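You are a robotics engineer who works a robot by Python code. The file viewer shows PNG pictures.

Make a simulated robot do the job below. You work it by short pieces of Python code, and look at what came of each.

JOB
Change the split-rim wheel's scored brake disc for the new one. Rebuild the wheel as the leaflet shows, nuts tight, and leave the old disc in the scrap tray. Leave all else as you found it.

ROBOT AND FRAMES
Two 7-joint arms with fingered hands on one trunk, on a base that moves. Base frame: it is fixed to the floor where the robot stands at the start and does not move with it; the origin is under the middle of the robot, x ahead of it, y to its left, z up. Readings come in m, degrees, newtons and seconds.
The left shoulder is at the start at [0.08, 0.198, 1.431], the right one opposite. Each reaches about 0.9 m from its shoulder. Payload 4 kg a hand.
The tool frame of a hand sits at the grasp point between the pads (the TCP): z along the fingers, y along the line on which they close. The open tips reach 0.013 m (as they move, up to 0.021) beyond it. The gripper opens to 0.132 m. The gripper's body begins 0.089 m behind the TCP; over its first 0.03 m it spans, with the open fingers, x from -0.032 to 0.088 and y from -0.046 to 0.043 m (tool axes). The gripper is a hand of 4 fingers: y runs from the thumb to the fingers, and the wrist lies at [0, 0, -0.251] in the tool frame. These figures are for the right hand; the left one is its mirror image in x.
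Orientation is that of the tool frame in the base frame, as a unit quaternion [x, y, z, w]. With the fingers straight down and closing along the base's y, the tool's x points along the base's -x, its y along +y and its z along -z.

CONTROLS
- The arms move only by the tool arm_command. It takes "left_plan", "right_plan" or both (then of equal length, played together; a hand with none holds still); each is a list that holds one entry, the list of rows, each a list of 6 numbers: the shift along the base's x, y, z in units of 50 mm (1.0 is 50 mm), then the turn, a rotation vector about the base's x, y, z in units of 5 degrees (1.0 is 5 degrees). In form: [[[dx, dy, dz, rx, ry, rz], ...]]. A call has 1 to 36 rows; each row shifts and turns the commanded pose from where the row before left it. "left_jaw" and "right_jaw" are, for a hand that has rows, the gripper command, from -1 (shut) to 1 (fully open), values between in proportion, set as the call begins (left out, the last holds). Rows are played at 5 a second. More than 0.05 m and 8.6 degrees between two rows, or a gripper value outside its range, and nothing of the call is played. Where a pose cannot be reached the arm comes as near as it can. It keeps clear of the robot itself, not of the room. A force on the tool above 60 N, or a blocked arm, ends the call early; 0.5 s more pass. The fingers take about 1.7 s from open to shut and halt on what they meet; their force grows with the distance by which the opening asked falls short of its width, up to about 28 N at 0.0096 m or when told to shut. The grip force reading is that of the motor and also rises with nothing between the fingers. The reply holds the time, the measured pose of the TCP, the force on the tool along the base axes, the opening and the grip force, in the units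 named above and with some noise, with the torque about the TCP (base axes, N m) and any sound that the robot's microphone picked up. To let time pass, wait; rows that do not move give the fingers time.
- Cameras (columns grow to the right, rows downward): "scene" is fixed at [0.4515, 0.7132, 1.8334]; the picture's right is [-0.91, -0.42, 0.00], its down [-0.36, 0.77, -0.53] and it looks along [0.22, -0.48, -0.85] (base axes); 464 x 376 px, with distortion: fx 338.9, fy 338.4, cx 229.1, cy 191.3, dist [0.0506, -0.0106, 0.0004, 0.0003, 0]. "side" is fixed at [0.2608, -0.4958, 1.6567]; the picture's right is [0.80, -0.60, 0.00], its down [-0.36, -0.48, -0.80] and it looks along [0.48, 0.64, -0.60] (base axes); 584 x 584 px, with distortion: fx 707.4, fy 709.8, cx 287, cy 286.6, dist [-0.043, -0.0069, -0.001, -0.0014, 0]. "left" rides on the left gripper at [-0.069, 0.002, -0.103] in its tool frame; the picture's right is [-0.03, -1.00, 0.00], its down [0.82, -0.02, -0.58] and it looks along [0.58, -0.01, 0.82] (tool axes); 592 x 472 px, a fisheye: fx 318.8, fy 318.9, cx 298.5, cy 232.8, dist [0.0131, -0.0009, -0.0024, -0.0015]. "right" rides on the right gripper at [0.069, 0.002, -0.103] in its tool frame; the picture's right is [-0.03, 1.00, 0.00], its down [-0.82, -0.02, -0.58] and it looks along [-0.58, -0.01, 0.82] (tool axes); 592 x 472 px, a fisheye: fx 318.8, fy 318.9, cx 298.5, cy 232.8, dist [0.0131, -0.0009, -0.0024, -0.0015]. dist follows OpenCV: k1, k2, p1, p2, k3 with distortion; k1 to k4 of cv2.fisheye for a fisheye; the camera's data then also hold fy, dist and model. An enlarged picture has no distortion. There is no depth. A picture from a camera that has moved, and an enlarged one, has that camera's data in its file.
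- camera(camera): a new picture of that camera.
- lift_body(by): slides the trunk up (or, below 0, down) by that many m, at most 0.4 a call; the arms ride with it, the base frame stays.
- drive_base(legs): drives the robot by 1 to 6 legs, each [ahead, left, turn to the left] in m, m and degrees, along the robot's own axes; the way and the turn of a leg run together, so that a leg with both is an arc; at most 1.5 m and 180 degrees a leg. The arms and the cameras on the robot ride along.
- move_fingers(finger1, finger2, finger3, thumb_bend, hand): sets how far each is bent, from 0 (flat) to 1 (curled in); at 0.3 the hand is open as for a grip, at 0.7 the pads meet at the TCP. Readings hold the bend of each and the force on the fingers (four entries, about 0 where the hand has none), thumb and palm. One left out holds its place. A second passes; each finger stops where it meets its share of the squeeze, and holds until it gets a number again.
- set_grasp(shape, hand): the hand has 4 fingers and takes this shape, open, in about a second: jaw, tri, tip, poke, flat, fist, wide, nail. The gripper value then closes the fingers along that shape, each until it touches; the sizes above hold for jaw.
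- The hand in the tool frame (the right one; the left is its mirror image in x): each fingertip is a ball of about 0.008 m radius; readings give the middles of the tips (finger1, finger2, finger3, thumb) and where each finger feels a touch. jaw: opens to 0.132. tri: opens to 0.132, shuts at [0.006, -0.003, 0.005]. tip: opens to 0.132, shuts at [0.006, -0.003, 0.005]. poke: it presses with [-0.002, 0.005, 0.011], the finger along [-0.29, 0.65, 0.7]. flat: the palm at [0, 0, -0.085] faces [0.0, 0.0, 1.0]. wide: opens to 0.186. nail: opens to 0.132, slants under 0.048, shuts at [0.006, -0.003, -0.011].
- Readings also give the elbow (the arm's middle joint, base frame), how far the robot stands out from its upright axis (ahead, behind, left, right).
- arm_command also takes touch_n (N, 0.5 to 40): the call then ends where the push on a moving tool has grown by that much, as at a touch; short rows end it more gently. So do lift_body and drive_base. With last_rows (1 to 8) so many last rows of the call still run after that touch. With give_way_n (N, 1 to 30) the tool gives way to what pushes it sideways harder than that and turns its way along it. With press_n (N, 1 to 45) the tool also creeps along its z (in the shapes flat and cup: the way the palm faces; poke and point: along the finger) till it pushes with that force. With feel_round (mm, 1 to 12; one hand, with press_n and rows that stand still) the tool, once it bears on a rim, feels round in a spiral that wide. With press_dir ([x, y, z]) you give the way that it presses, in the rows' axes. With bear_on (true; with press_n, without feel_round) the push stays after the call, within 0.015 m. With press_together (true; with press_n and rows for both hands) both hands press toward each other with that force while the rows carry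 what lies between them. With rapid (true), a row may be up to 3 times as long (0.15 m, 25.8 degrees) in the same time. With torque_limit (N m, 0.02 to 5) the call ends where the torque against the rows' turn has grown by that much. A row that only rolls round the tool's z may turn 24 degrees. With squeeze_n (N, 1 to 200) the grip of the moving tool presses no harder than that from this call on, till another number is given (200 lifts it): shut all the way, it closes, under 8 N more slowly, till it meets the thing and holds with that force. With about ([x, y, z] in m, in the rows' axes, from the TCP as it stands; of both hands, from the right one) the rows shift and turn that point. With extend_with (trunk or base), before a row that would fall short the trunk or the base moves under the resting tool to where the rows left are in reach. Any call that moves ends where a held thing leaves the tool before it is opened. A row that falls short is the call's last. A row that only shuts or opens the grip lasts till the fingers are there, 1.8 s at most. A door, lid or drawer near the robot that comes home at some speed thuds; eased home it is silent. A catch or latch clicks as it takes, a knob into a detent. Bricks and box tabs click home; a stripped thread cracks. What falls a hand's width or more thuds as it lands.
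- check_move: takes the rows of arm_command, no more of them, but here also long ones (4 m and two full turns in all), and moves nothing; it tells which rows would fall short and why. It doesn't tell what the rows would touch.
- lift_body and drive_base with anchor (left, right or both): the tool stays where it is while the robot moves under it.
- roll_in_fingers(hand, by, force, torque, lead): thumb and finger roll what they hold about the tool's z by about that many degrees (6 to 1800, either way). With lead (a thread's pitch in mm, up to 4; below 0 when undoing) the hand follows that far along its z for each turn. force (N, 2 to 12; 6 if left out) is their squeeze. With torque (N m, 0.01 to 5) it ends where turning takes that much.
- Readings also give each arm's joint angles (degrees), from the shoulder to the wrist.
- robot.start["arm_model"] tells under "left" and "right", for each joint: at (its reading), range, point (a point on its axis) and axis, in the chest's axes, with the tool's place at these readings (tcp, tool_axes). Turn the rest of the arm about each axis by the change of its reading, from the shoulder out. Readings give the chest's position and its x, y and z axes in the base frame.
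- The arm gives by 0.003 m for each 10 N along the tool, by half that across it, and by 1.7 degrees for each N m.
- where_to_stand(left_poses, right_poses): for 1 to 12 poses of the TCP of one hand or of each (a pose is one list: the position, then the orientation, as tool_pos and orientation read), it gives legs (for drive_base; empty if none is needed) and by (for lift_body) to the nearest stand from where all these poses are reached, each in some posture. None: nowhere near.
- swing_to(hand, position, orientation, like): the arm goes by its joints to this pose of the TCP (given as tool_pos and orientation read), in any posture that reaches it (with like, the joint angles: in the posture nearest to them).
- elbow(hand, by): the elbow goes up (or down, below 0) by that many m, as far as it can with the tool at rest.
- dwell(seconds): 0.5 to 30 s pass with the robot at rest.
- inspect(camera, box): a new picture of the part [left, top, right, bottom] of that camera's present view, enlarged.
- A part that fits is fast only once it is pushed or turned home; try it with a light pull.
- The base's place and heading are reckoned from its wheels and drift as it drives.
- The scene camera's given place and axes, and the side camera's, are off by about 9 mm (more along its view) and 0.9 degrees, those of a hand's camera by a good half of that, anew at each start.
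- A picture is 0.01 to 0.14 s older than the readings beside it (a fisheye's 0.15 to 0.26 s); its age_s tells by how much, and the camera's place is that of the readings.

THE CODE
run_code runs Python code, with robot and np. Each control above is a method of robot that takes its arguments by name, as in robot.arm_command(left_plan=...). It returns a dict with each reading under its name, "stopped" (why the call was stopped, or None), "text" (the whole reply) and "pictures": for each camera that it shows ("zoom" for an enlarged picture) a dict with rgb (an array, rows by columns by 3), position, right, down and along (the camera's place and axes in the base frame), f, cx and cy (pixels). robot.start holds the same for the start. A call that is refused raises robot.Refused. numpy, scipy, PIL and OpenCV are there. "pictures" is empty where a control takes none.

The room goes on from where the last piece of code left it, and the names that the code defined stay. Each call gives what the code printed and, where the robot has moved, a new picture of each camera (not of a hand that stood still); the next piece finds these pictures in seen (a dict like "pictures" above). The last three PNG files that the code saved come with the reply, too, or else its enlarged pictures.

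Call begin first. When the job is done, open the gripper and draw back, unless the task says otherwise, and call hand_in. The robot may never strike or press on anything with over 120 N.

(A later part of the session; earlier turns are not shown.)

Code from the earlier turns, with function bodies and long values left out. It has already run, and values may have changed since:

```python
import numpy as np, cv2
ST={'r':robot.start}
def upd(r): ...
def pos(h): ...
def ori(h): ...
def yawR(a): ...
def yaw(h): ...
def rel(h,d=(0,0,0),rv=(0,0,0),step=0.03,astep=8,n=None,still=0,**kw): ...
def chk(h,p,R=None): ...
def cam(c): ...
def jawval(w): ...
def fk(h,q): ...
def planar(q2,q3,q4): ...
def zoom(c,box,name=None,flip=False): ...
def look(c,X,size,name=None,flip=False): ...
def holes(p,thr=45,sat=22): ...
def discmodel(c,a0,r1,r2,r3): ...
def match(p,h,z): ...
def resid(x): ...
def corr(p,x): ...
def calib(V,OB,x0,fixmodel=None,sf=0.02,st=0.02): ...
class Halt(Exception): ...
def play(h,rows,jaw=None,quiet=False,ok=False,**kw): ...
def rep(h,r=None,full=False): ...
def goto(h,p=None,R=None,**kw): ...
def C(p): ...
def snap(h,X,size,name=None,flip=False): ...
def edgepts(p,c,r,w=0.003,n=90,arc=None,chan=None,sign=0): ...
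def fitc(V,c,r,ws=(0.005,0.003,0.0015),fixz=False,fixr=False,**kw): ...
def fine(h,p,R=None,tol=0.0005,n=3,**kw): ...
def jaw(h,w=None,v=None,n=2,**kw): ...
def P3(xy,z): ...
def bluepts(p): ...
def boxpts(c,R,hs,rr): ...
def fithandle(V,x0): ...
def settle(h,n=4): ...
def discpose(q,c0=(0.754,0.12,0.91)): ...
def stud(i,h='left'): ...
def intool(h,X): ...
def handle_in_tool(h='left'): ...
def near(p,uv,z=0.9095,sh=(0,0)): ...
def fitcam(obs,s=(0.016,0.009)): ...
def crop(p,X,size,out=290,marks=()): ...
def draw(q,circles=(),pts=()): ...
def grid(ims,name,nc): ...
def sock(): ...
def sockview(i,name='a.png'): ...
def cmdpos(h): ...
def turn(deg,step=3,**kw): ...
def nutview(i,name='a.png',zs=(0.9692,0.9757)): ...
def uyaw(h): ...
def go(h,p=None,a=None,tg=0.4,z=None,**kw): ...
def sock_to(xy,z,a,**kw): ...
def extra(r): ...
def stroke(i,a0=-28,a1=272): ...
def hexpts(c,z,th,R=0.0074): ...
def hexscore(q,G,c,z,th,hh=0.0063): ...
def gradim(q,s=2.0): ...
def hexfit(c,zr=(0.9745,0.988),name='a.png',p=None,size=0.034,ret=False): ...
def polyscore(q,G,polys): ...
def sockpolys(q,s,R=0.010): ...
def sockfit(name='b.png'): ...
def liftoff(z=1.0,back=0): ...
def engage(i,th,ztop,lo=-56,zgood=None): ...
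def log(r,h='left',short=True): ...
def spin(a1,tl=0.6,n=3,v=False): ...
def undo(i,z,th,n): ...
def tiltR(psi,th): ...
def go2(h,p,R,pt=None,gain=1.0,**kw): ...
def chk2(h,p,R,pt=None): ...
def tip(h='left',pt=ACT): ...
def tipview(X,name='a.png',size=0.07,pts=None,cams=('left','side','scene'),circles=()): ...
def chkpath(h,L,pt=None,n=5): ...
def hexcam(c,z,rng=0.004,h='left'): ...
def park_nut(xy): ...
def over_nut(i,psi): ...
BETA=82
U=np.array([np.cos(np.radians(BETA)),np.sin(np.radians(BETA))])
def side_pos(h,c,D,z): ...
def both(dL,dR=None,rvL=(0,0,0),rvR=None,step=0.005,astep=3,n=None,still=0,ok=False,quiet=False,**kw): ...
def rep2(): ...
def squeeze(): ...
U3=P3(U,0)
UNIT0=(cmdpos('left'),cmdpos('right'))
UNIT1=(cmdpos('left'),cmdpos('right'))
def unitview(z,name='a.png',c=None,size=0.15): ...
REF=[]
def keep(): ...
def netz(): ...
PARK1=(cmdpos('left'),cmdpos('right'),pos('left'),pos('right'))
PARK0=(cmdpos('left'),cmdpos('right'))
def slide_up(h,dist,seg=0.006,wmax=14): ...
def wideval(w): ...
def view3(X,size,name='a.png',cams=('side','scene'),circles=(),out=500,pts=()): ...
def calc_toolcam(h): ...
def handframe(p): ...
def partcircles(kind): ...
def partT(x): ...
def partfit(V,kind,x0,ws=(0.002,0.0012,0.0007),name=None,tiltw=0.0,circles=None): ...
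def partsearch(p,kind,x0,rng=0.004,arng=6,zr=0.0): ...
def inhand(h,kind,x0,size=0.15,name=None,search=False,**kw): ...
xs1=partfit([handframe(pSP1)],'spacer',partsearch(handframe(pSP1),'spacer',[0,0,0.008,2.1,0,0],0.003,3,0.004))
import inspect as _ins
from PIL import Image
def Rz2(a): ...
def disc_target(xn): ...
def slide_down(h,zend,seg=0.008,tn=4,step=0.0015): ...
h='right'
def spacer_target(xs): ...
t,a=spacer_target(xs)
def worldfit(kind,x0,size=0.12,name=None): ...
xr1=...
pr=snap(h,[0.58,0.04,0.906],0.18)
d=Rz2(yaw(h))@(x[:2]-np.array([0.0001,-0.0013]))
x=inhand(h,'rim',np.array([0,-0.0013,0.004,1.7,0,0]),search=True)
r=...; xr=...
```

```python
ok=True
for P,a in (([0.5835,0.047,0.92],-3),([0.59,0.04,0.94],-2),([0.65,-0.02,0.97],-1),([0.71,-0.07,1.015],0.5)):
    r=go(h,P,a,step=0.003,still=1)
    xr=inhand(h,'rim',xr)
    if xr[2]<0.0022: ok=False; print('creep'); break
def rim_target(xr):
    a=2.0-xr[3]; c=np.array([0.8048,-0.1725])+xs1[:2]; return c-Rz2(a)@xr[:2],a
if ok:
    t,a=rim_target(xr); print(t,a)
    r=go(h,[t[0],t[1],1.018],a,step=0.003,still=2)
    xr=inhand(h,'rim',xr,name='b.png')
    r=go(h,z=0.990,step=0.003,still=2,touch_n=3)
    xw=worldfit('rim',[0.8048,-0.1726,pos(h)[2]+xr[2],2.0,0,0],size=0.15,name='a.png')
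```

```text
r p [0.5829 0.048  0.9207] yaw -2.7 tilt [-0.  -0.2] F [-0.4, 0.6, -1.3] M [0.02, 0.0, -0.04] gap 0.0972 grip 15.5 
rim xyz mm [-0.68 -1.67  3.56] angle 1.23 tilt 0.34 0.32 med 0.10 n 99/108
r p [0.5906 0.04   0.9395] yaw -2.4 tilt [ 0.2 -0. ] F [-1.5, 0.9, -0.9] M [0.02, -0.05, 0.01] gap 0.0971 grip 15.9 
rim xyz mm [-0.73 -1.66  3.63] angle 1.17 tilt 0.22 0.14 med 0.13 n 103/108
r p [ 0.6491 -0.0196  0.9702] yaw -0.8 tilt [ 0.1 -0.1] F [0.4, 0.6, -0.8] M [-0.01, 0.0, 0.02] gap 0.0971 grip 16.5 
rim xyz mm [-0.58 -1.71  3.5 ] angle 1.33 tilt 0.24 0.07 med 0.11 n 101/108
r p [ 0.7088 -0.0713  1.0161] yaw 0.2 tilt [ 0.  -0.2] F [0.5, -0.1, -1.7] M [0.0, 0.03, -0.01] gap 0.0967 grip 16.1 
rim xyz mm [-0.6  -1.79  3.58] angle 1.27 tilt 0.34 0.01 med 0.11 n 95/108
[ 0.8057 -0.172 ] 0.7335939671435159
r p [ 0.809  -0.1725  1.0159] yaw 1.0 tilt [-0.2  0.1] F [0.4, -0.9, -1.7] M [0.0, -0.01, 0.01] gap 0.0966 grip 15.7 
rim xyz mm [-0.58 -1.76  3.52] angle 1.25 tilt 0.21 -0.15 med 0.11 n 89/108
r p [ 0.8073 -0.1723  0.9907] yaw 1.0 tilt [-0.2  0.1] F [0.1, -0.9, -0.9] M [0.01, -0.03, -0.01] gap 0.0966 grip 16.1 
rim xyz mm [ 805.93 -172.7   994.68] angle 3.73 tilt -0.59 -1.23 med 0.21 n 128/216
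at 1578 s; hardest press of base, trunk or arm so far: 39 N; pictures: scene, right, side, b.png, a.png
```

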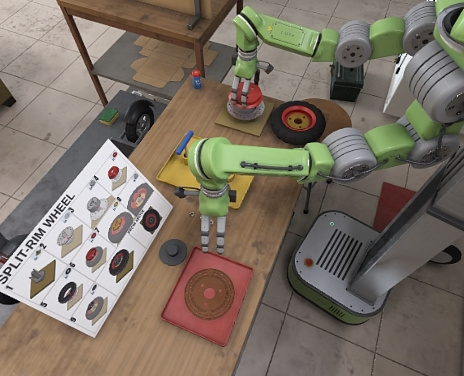

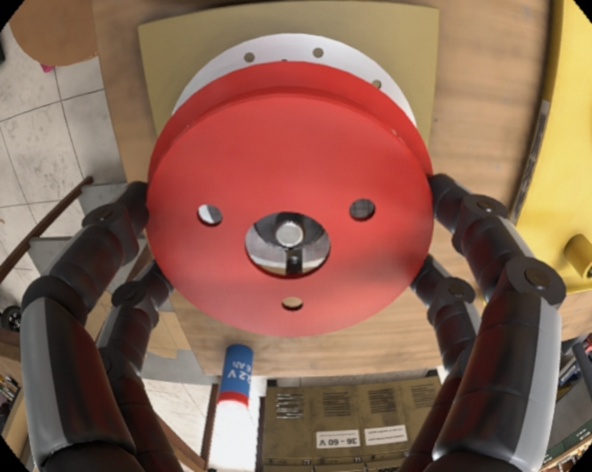

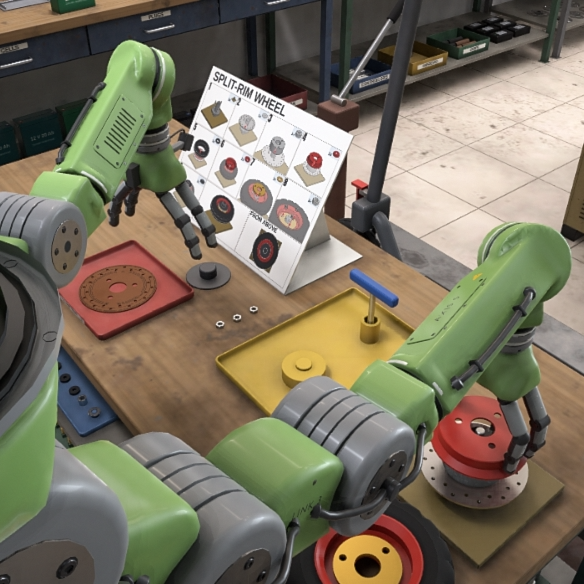

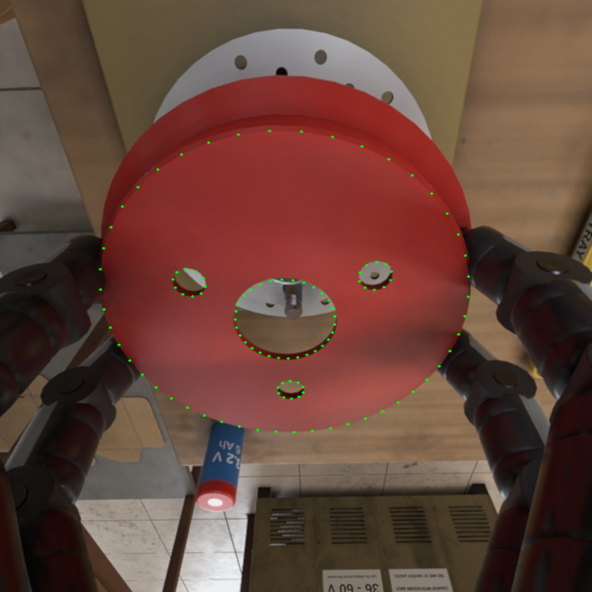

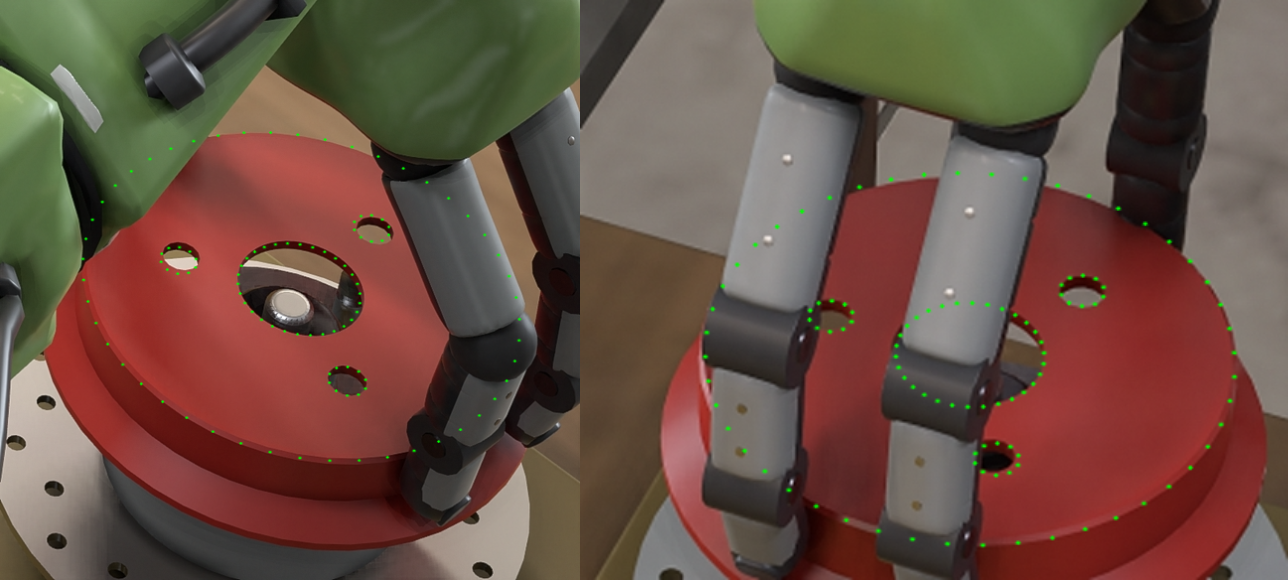

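```python
r=rel(h,(-0.0012,0,-0.0065),step=0.002,still=2,touch_n=3)
def worldfit(kind,x0,size=0.12,name=None,search=True):
    X=np.array(x0[:3]); ps=snap('side',X,size); pc=snap('scene',X,size); x=np.array(x0,float)
    if search: x=partsearch(ps,kind,x,0.002,1.5,0.0)
    x=partfit([ps,pc],kind,x,tiltw=1.0)
    if name:
        Image.fromarray(np.hstack([cv2.resize(np.asarray(i),(int(np.asarray(i).shape[1]*580/np.asarray(i).shape[0]),580)) for i in ST['ims']])).save(name)
    return x
xw=worldfit('rim',[0.8048,-0.1726,pos(h)[2]+xr[2],2.0,0,0],size=0.15,name='a.png')
pa=snap(h,[0.805,-0.172,0.982],0.10,'b.png')
```

```text
r p [ 0.8074 -0.1726  0.9835] yaw 1.0 tilt [-0.1  0.1] F [0.5, -0.4, -1.8] M [-0.01, -0.02, 0.0] gap 0.0966 grip 16.0 
rim xyz mm [ 806.02 -172.72  987.77] angle 2.55 tilt 0.06 0.34 med 0.14 n 148/216
at 1580 s; hardest press of base, trunk or arm so far: 39 N; pictures: scene, right, side, a.png, b.png
```

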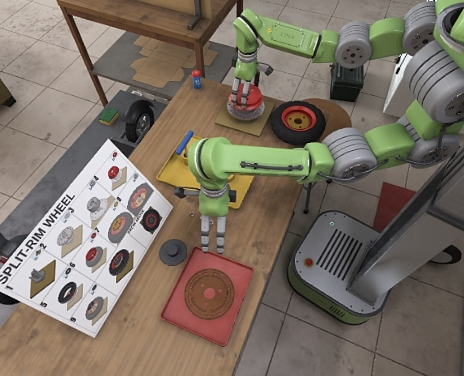

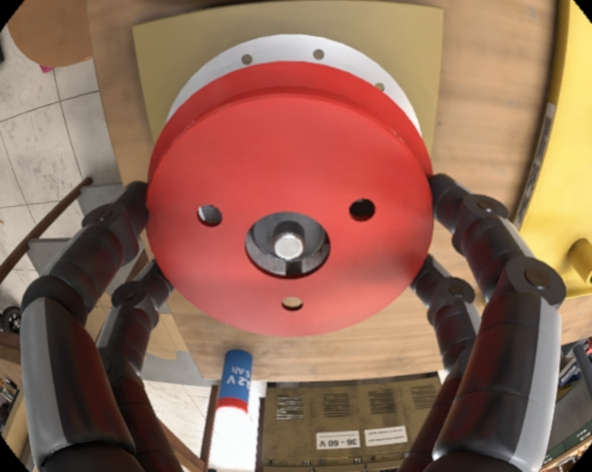

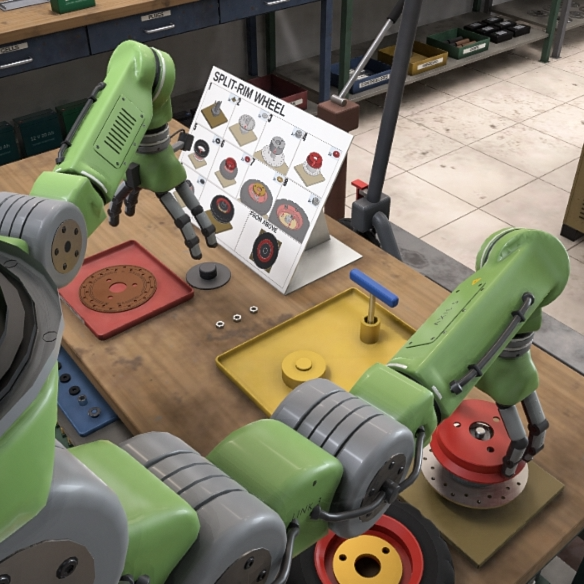

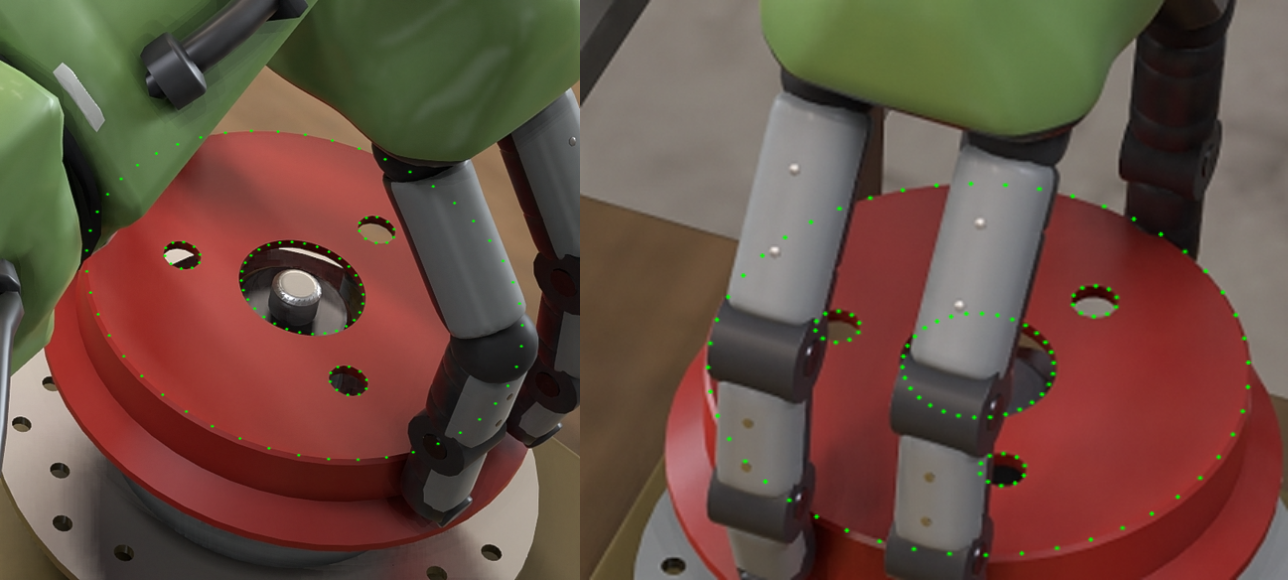

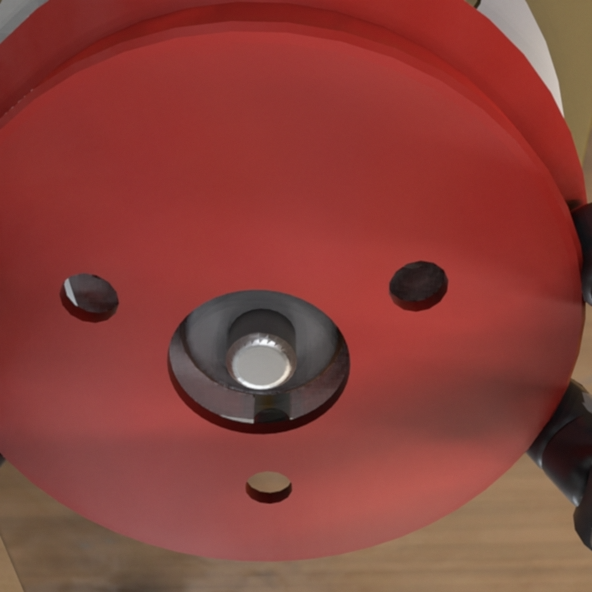

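```python
r=rel(h,(-0.0013,0,-0.002),(0,0,-0.2),step=0.001,still=2,touch_n=3)
xw=worldfit('rim',[0.8048,-0.1726,pos(h)[2]+xr[2],2.0,0,0],size=0.15)
e=np.array([0.8048,-0.1726])-xw[:2]; print(e)
if np.abs(e).max()<0.001:
    r=rel(h,(e[0]*0.7,e[1]*0.7,-0.011),step=0.001,touch_n=2.5,still=1); print(r['stopped'])
    if not r['stopped']: r=slide_down(h,0.955,tn=3)
    r=robot.dwell(seconds=0.6); upd(r); rep(h,r,True)
    xr=inhand(h,'rim',xr)
view3([0.805,-0.172,0.96],0.18,'c.png',cams=('side','scene',),out=600)
```

```text
r p [ 0.8053 -0.1734  0.9815] yaw 1.0 tilt [-0.1  0.1] F [0.2, 0.9, -1.1] M [0.0, 0.0, 0.01] gap 0.0966 grip 16.7 
rim xyz mm [ 804.44 -173.15  985.6 ] angle 2.54 tilt 0.03 0.30 med 0.16 n 153/216
[0.0004 0.0005]
r p [ 0.8054 -0.1724  0.973 ] yaw 1.0 tilt [-0.2  0.1] F [-0.2, 0.3, -1.3] M [0.01, -0.01, 0.0] gap 0.0967 grip 15.8 
None
   z 0.9631 F [-1.1, 0.2, -1.1] M [0.02, -0.02, 0.01] 
   z 0.9593 F [0.0, 0.1, 0.0] M [-0.05, -0.01, 0.02] STOP
r p [ 0.8055 -0.1724  0.9593] yaw 1.0 tilt [-0.1 -0. ] F [0.6, 0.2, 1.3] M [-0.06, 0.01, 0.06] gap 0.0964 grip 16.3 
  ff [14.5, 15.4, 14.4, 0.0, 15.4, 0.0] bend [0.41, 0.42, 0.4, 0.41] tips [[0.0178, 0.0547, 0.0058], [-0.0177, 0.055, 0.005], [-0.0183, -0.0566, 0.0047], [0.0181, -0.0573, 0.0056]] q [-21.5, 40.0, 12.6, 43.4, 140.2, 118.2, 60.7]
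rim xyz mm [-1.8  -1.66  4.3 ] angle 1.78 tilt -0.09 -0.25 med 0.15 n 83/108
at 1589 s; hardest press of base, trunk or arm so far: 39 N; pictures: scene, right, side, c.png
```

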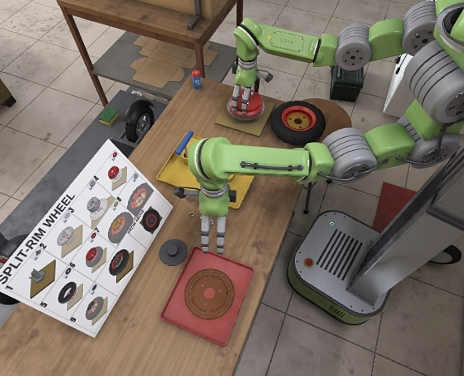

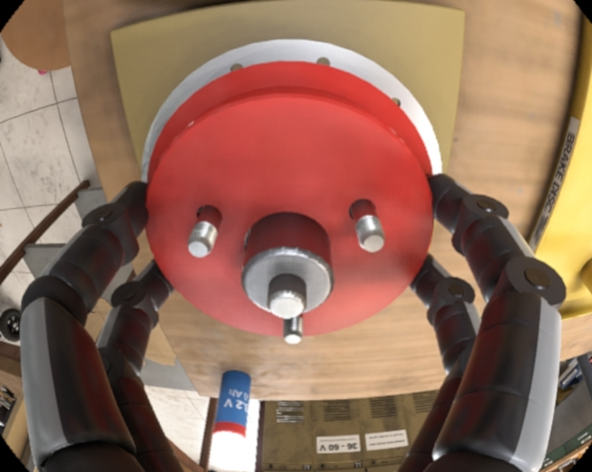

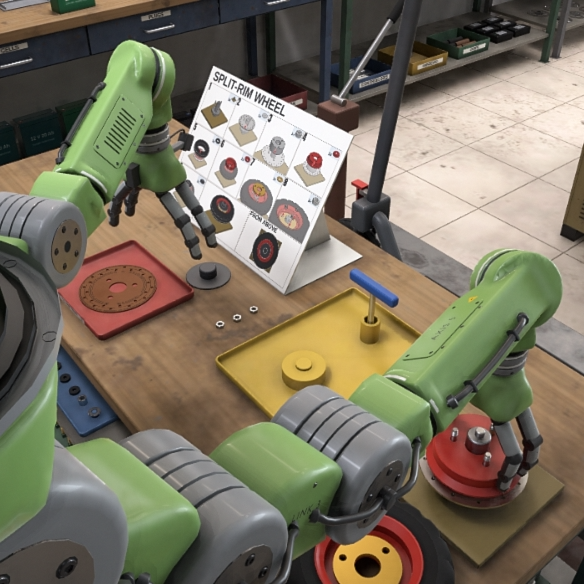

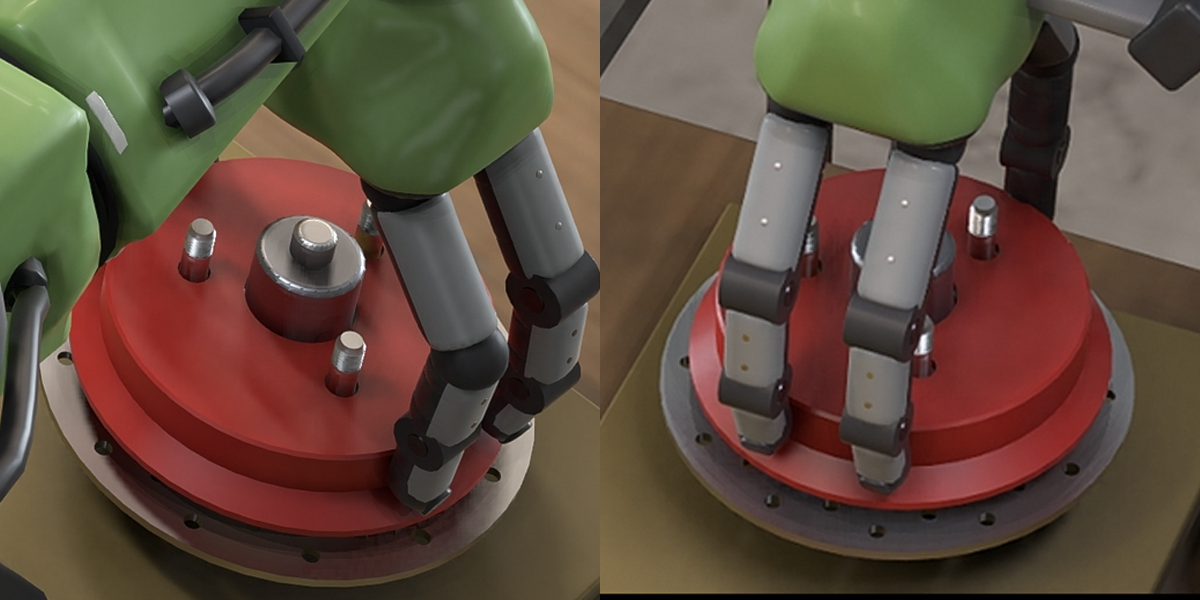

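```python
r=jaw(h,0.125,n=3)
r=go(h,z=1.03,step=0.012)
r=go(h,[0.70,-0.36,1.05],30,step=0.025,still=1)
xw=worldfit('rim',[0.8048,-0.1726,0.9625,2.0,0,0],size=0.15,name='a.png')
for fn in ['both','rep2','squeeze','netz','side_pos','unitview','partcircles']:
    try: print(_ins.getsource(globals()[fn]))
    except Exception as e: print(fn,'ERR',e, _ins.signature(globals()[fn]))
print(BETA,U,U3); print(PARK0); print(PARK1); print(UNIT0); print(UNIT1)
print(type(REF), [ (k, list(v.keys()) if isinstance(v,dict) else type(v)) for k,v in (REF.items() if isinstance(REF,dict) else enumerate(REF))])
```

```text
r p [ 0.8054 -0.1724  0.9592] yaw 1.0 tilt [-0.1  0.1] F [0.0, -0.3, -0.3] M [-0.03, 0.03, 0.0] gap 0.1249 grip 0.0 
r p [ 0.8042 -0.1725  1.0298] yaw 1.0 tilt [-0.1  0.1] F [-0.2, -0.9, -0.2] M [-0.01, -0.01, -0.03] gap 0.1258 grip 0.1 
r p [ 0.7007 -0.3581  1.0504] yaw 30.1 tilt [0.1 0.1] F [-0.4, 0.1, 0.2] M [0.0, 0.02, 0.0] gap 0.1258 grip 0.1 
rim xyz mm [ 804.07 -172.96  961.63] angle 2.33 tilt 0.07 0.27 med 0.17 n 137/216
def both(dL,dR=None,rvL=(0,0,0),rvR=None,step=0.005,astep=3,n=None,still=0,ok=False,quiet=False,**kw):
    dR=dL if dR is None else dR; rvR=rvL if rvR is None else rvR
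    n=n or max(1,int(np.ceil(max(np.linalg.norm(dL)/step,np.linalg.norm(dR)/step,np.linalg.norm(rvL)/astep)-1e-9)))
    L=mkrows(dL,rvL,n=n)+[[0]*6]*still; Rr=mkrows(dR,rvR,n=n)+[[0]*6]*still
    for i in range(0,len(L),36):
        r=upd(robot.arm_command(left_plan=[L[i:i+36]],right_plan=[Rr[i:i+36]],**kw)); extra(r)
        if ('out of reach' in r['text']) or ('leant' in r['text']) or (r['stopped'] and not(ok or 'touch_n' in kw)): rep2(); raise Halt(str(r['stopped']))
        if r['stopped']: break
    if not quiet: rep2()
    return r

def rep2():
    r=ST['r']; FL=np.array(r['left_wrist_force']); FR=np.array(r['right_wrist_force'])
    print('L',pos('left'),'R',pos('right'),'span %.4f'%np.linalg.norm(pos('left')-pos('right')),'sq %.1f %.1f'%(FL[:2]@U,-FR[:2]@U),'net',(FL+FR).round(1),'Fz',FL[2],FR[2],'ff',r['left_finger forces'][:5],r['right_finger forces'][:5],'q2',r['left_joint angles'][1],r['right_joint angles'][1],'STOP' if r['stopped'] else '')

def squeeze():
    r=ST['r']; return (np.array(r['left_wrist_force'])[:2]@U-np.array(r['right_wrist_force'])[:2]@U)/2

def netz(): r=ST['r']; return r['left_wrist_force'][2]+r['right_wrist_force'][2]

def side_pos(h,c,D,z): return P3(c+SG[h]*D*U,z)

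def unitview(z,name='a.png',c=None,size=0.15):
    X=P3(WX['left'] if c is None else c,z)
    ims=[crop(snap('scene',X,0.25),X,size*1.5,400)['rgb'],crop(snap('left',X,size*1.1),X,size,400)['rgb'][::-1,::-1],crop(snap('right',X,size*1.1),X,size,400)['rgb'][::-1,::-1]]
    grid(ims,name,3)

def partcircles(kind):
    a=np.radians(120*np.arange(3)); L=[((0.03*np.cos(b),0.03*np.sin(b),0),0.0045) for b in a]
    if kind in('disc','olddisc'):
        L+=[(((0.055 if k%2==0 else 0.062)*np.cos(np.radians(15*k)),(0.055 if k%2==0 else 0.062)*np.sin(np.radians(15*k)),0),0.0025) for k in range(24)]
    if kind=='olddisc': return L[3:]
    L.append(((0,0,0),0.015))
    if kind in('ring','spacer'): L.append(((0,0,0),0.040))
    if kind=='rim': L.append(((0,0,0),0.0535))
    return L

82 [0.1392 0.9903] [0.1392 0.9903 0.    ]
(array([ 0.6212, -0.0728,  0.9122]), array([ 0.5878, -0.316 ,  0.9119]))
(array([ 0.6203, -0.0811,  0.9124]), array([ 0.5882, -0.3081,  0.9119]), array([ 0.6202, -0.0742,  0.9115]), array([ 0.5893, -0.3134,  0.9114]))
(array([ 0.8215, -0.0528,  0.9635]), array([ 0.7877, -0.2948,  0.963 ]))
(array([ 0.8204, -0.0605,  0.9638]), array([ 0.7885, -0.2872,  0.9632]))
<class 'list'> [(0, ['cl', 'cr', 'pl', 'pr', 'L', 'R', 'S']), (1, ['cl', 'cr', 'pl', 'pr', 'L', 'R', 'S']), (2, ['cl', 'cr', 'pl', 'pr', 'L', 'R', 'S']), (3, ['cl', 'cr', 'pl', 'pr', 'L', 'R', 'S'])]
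at 1595 s; hardest press of base, trunk or arm so far: 39 N; pictures: scene, right, side, a.png
```

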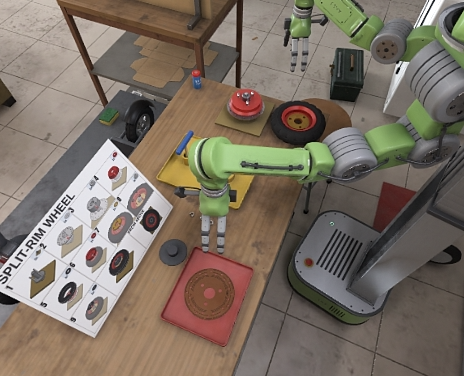

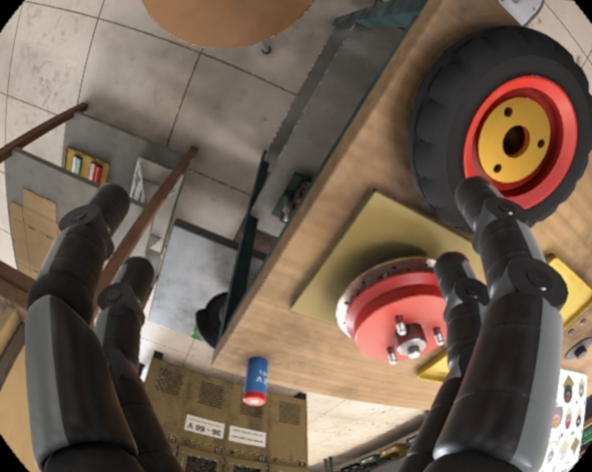

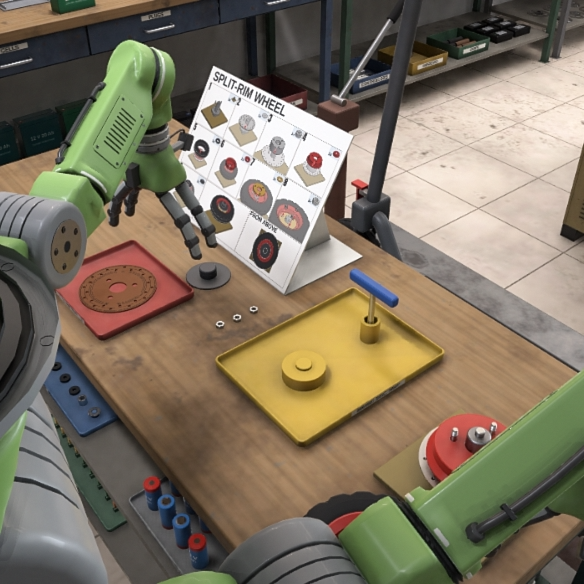

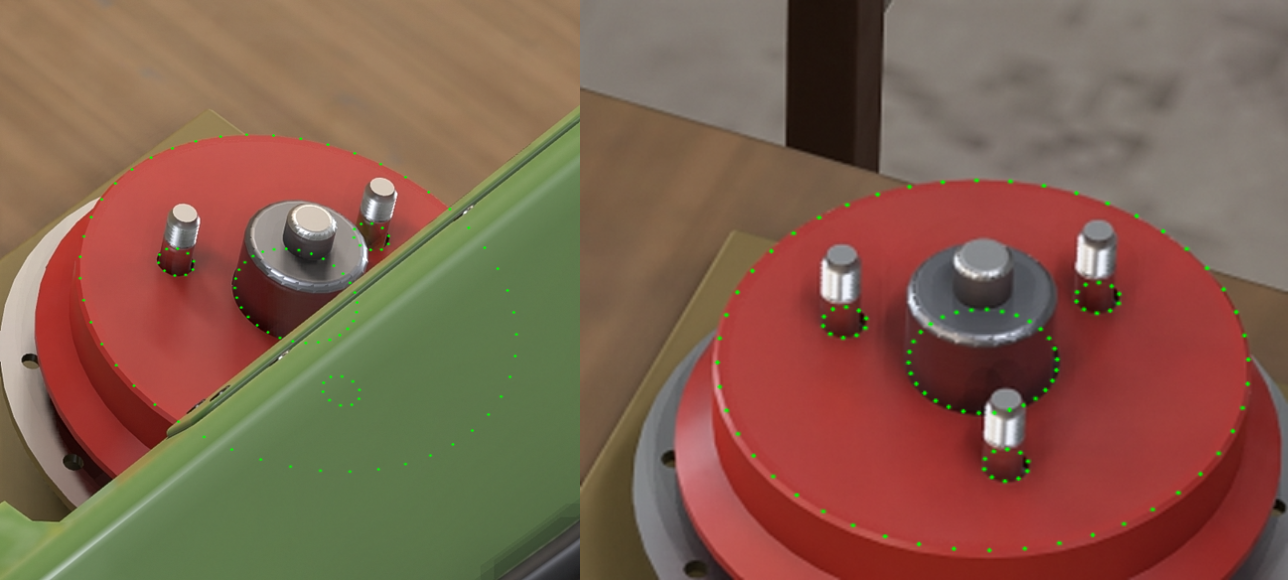

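```python
for k,R_ in enumerate(REF): print(k,R_['cl'],R_['cr'],R_['pl'],R_['pr'])
grid([cv2.resize(np.asarray(REF[k][c]['rgb']),(390,390)) for c in 'LR' for k in range(4)],'a.png',4)
r=go(h,[0.675,-0.194,1.0],0,step=0.025,still=2)
pr=snap(h,[0.605,-0.194,0.918],0.13)
xg=partfit([pr],'ring',partsearch(pr,'ring',np.array([0.605,-0.194,0.918,2,0,0]),0.004,4.5,0.004),name='b.png')
Image.fromarray(np.asarray(pr['rgb'])).resize((900,900),Image.LANCZOS).save('c.png')
```

```text
0 [ 0.8206 -0.0603  0.9785] [ 0.7885 -0.2873  0.9778] [ 0.8221 -0.0547  0.9741] [ 0.7883 -0.2932  0.9749]
1 [ 0.8206 -0.0603  0.9875] [ 0.7887 -0.2871  0.9868] [ 0.8218 -0.0543  0.982 ] [ 0.7889 -0.2942  0.9834]
2 [ 0.8206 -0.0602  0.9975] [ 0.7886 -0.2871  0.9969] [ 0.8212 -0.0545  0.9942] [ 0.7879 -0.2929  0.9937]
3 [ 0.8205 -0.0606  1.0336] [ 0.7884 -0.2872  1.033 ] [ 0.822  -0.0542  1.0301] [ 0.7881 -0.2931  1.0306]
r p [ 0.6754 -0.1942  1.0011] yaw 0.2 tilt [-0.1 -0.2] F [-0.3, 0.2, 0.2] M [-0.05, -0.02, 0.02] gap 0.1258 grip 0.1 
ring xyz mm [ 604.13 -196.05  913.51] angle 2.84 tilt 0.10 0.05 med 0.04 n 105/108
at 1597 s; hardest press of base, trunk or arm so far: 39 N; pictures: scene, right, side, a.png, b.png, c.png
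```

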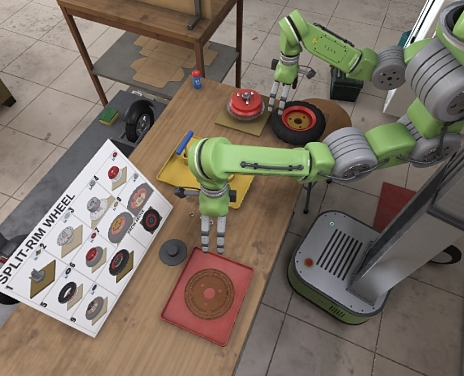

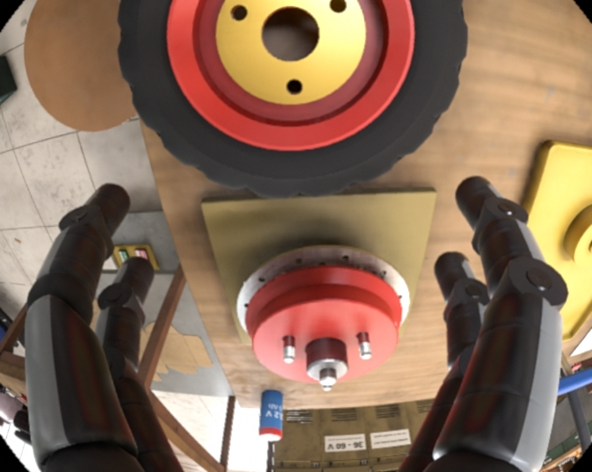

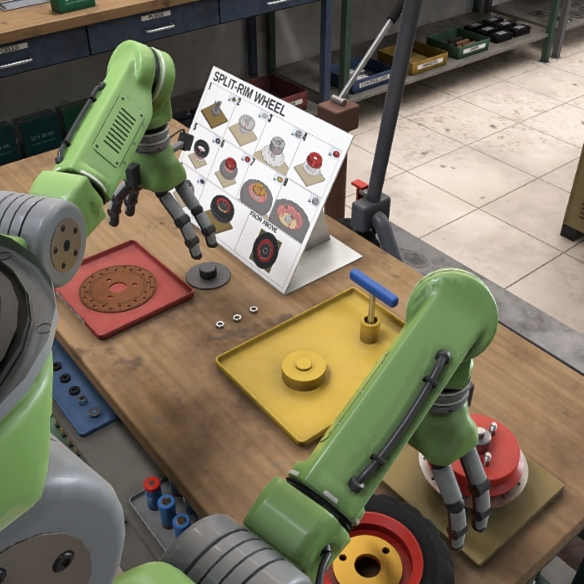

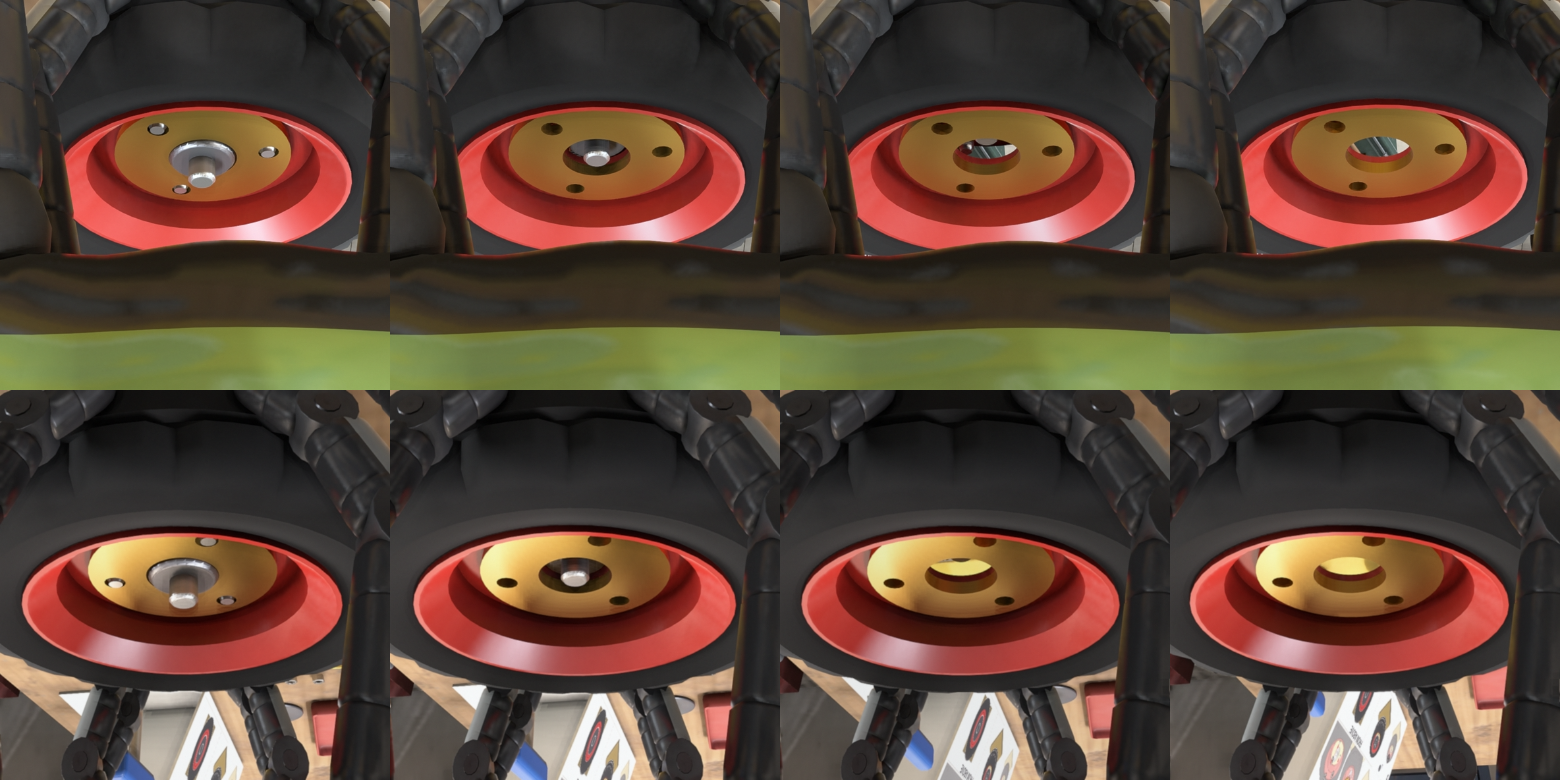

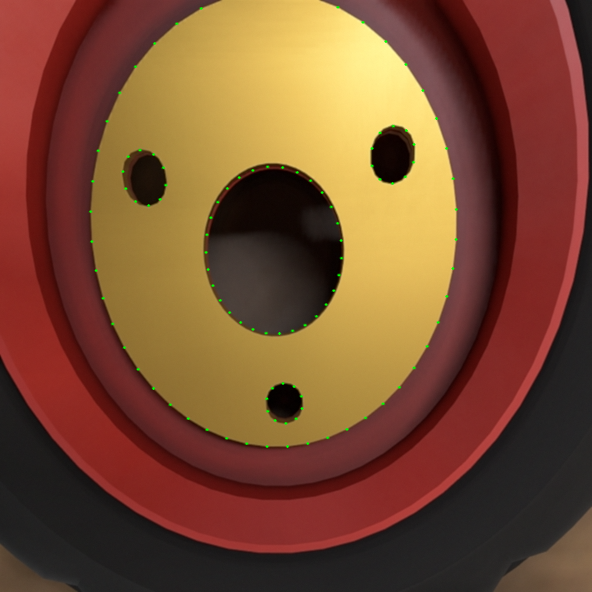

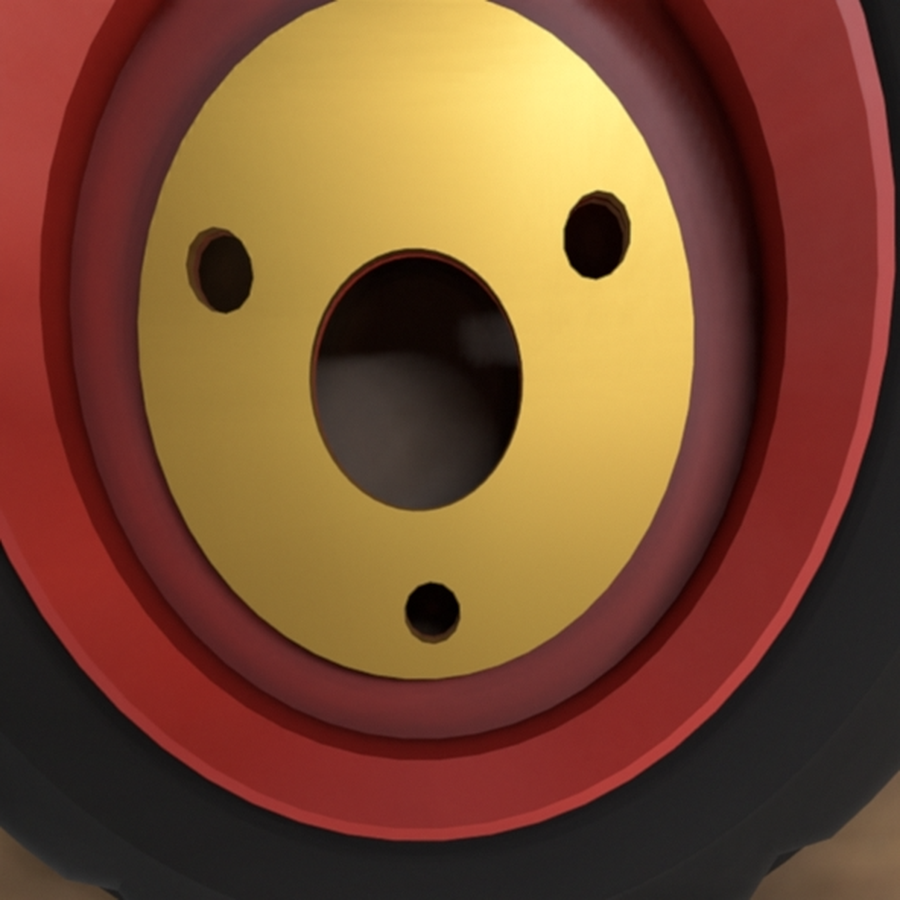

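```python
r=robot.set_grasp(shape='jaw',hand='left'); upd(r)
r=jaw('left',0.035,n=3,squeeze_n=200); r=jaw('right',0.035,n=3,squeeze_n=200)
PL=PARK0[0]+U3*0.008; PR=PARK0[1]-U3*0.008
r=go('right',[PR[0],PR[1],1.02],82,step=0.02,still=1)
r=go('left',[0.66,0.10,1.04],60,step=0.025)
r=go('left',[PL[0],PL[1],1.02],82,step=0.02,still=1)
r=go('right',None,82); r=go('left',None,82)
r=both(np.r_[PL[:2],0.95]-cmdpos('left'),np.r_[PR[:2],0.95]-cmdpos('right'),step=0.01,still=1)
unitview(0.915,'a.png',c=np.array([0.604,-0.195]),size=0.2)
```

```text
l p [0.6607 0.3603 1.0599] yaw 19.9 tilt [0.1 0.1] F [-0.8, 0.2, 0.4] M [-0.02, -0.05, -0.02] gap 0.0349 grip 0.1 
r p [ 0.6754 -0.1941  1.0012] yaw 0.2 tilt [-0.1 -0.2] F [0.0, -0.1, 0.6] M [-0.02, 0.04, 0.0] gap 0.0352 grip 0.0 
r p [ 0.5869 -0.3244  1.0209] yaw 82.0 tilt [-0.2  0.2] F [0.4, 0.2, 1.3] M [-0.01, -0.02, 0.03] gap 0.0358 grip 0.1 
l p [0.6617 0.1008 1.0404] yaw 59.7 tilt [-0.1  0.1] F [0.1, -0.1, 0.5] M [0.01, -0.02, 0.0] gap 0.0349 grip 0.0 
l p [ 0.6213 -0.0655  1.021 ] yaw 82.1 tilt [0.3 0.1] F [0.1, 0.5, 0.5] M [-0.01, 0.02, 0.0] gap 0.0349 grip 0.2 
r p [ 0.5876 -0.3243  1.0194] yaw 81.9 tilt [-0.2  0.2] F [0.8, 0.7, -0.4] M [-0.01, -0.01, 0.04] gap 0.0358 grip 0.0 
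l p [ 0.6227 -0.0644  1.0207] yaw 82.0 tilt [0. 0.] F [0.2, -0.1, -0.1] M [0.01, -0.02, -0.02] gap 0.0349 grip 0.1 
L [ 0.623  -0.0642  0.9495] R [ 0.5866 -0.3246  0.9497] span 0.2629 sq 0.6 0.2 net [-1.3  0.6  0.5] Fz 0.0 0.5 ff [0.0, 0.1, 0.1, 0.1, 0.1] [0.0, 0.0, 0.0, 0.0, 0.0] q2 -25.4 -30.8
at 1618 s; hardest press of base, trunk or arm so far: 39 N; pictures: scene, right, left, side, a.png
```

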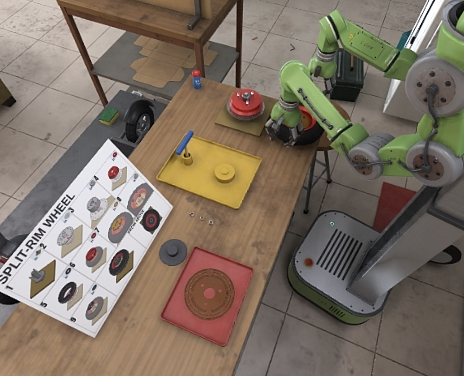

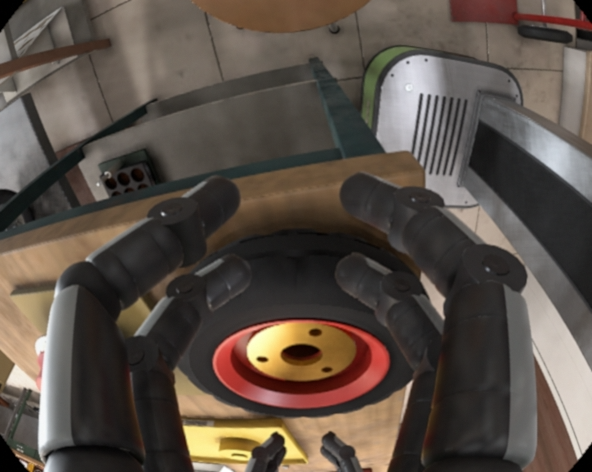

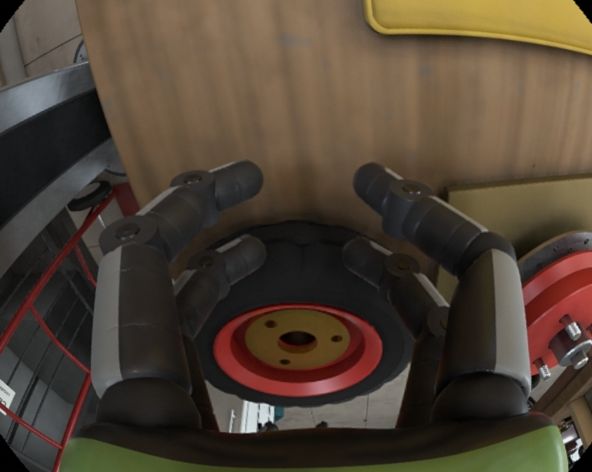

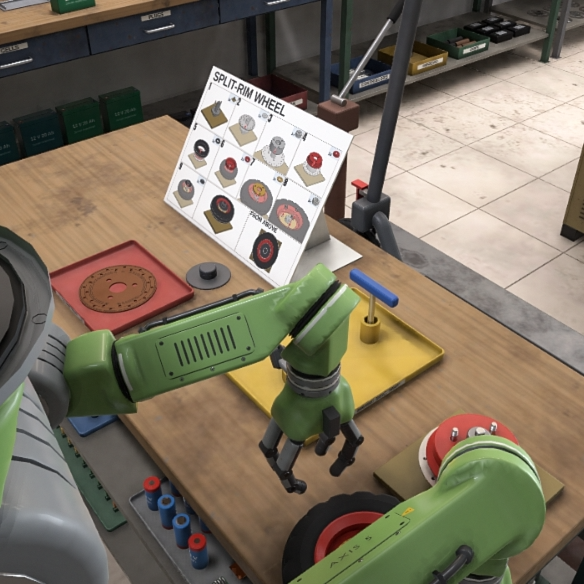

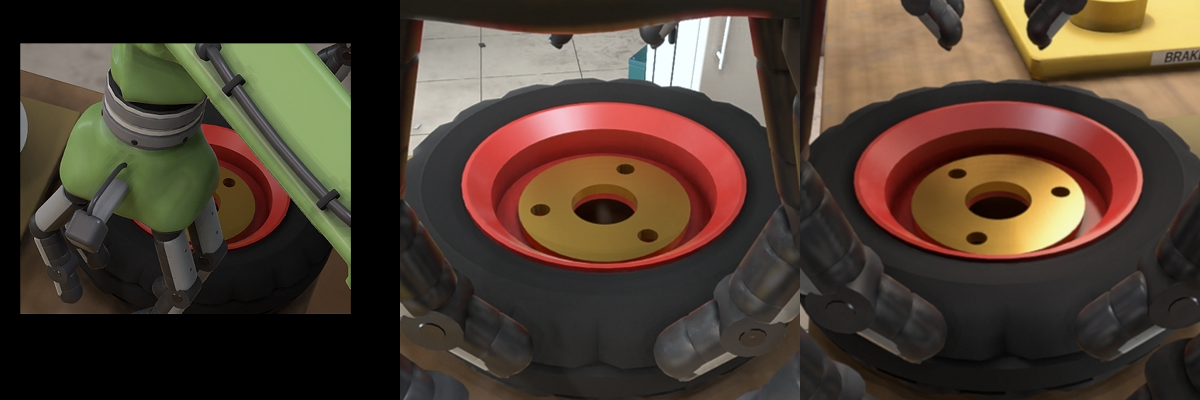

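```python
r=both(np.r_[PL[:2],0.9124]-cmdpos('left'),np.r_[PR[:2],0.9119]-cmdpos('right'),step=0.004,still=1,touch_n=4)
assert not r['stopped']
r=both(PARK0[0]-cmdpos('left'),PARK0[1]-cmdpos('right'),step=0.002,still=1)
r=both(PARK1[0]-cmdpos('left'),PARK1[1]-cmdpos('right'),step=0.001,still=2)
print(squeeze())
```

```text
L [ 0.6232 -0.0641  0.912 ] R [ 0.5861 -0.3237  0.9113] span 0.2622 sq -0.5 -0.3 net [ 2.1 -0.5 -0.2] Fz -0.6 0.4 ff [0.1, 0.0, 0.0, 0.0, 0.0] [0.0, 0.1, 0.0, 0.1, 0.1] q2 -22.5 -28.1 
L [ 0.6217 -0.0725  0.9122] R [ 0.5876 -0.316   0.9121] span 0.2459 sq 0.3 0.4 net [-1.1  0.   0.9] Fz 0.3 0.6 ff [0.0, 0.0, 0.1, 0.1, 0.1] [0.1, 0.5, 0.0, 0.0, 0.0] q2 -21.9 -28.0 
L [ 0.6215 -0.074   0.9111] R [ 0.5872 -0.3143  0.913 ] span 0.2427 sq 21.1 18.9 net [-0.6  2.3  2.1] Fz 1.4 0.7 ff [0.1, 11.2, 8.6, 0.1, 0.0] [0.1, 11.7, 7.0, 0.0, 0.0] q2 -21.4 -28.2 
19.99083660682433
at 1624 s; hardest press of base, trunk or arm so far: 39 N; pictures: scene, right, left, side
```

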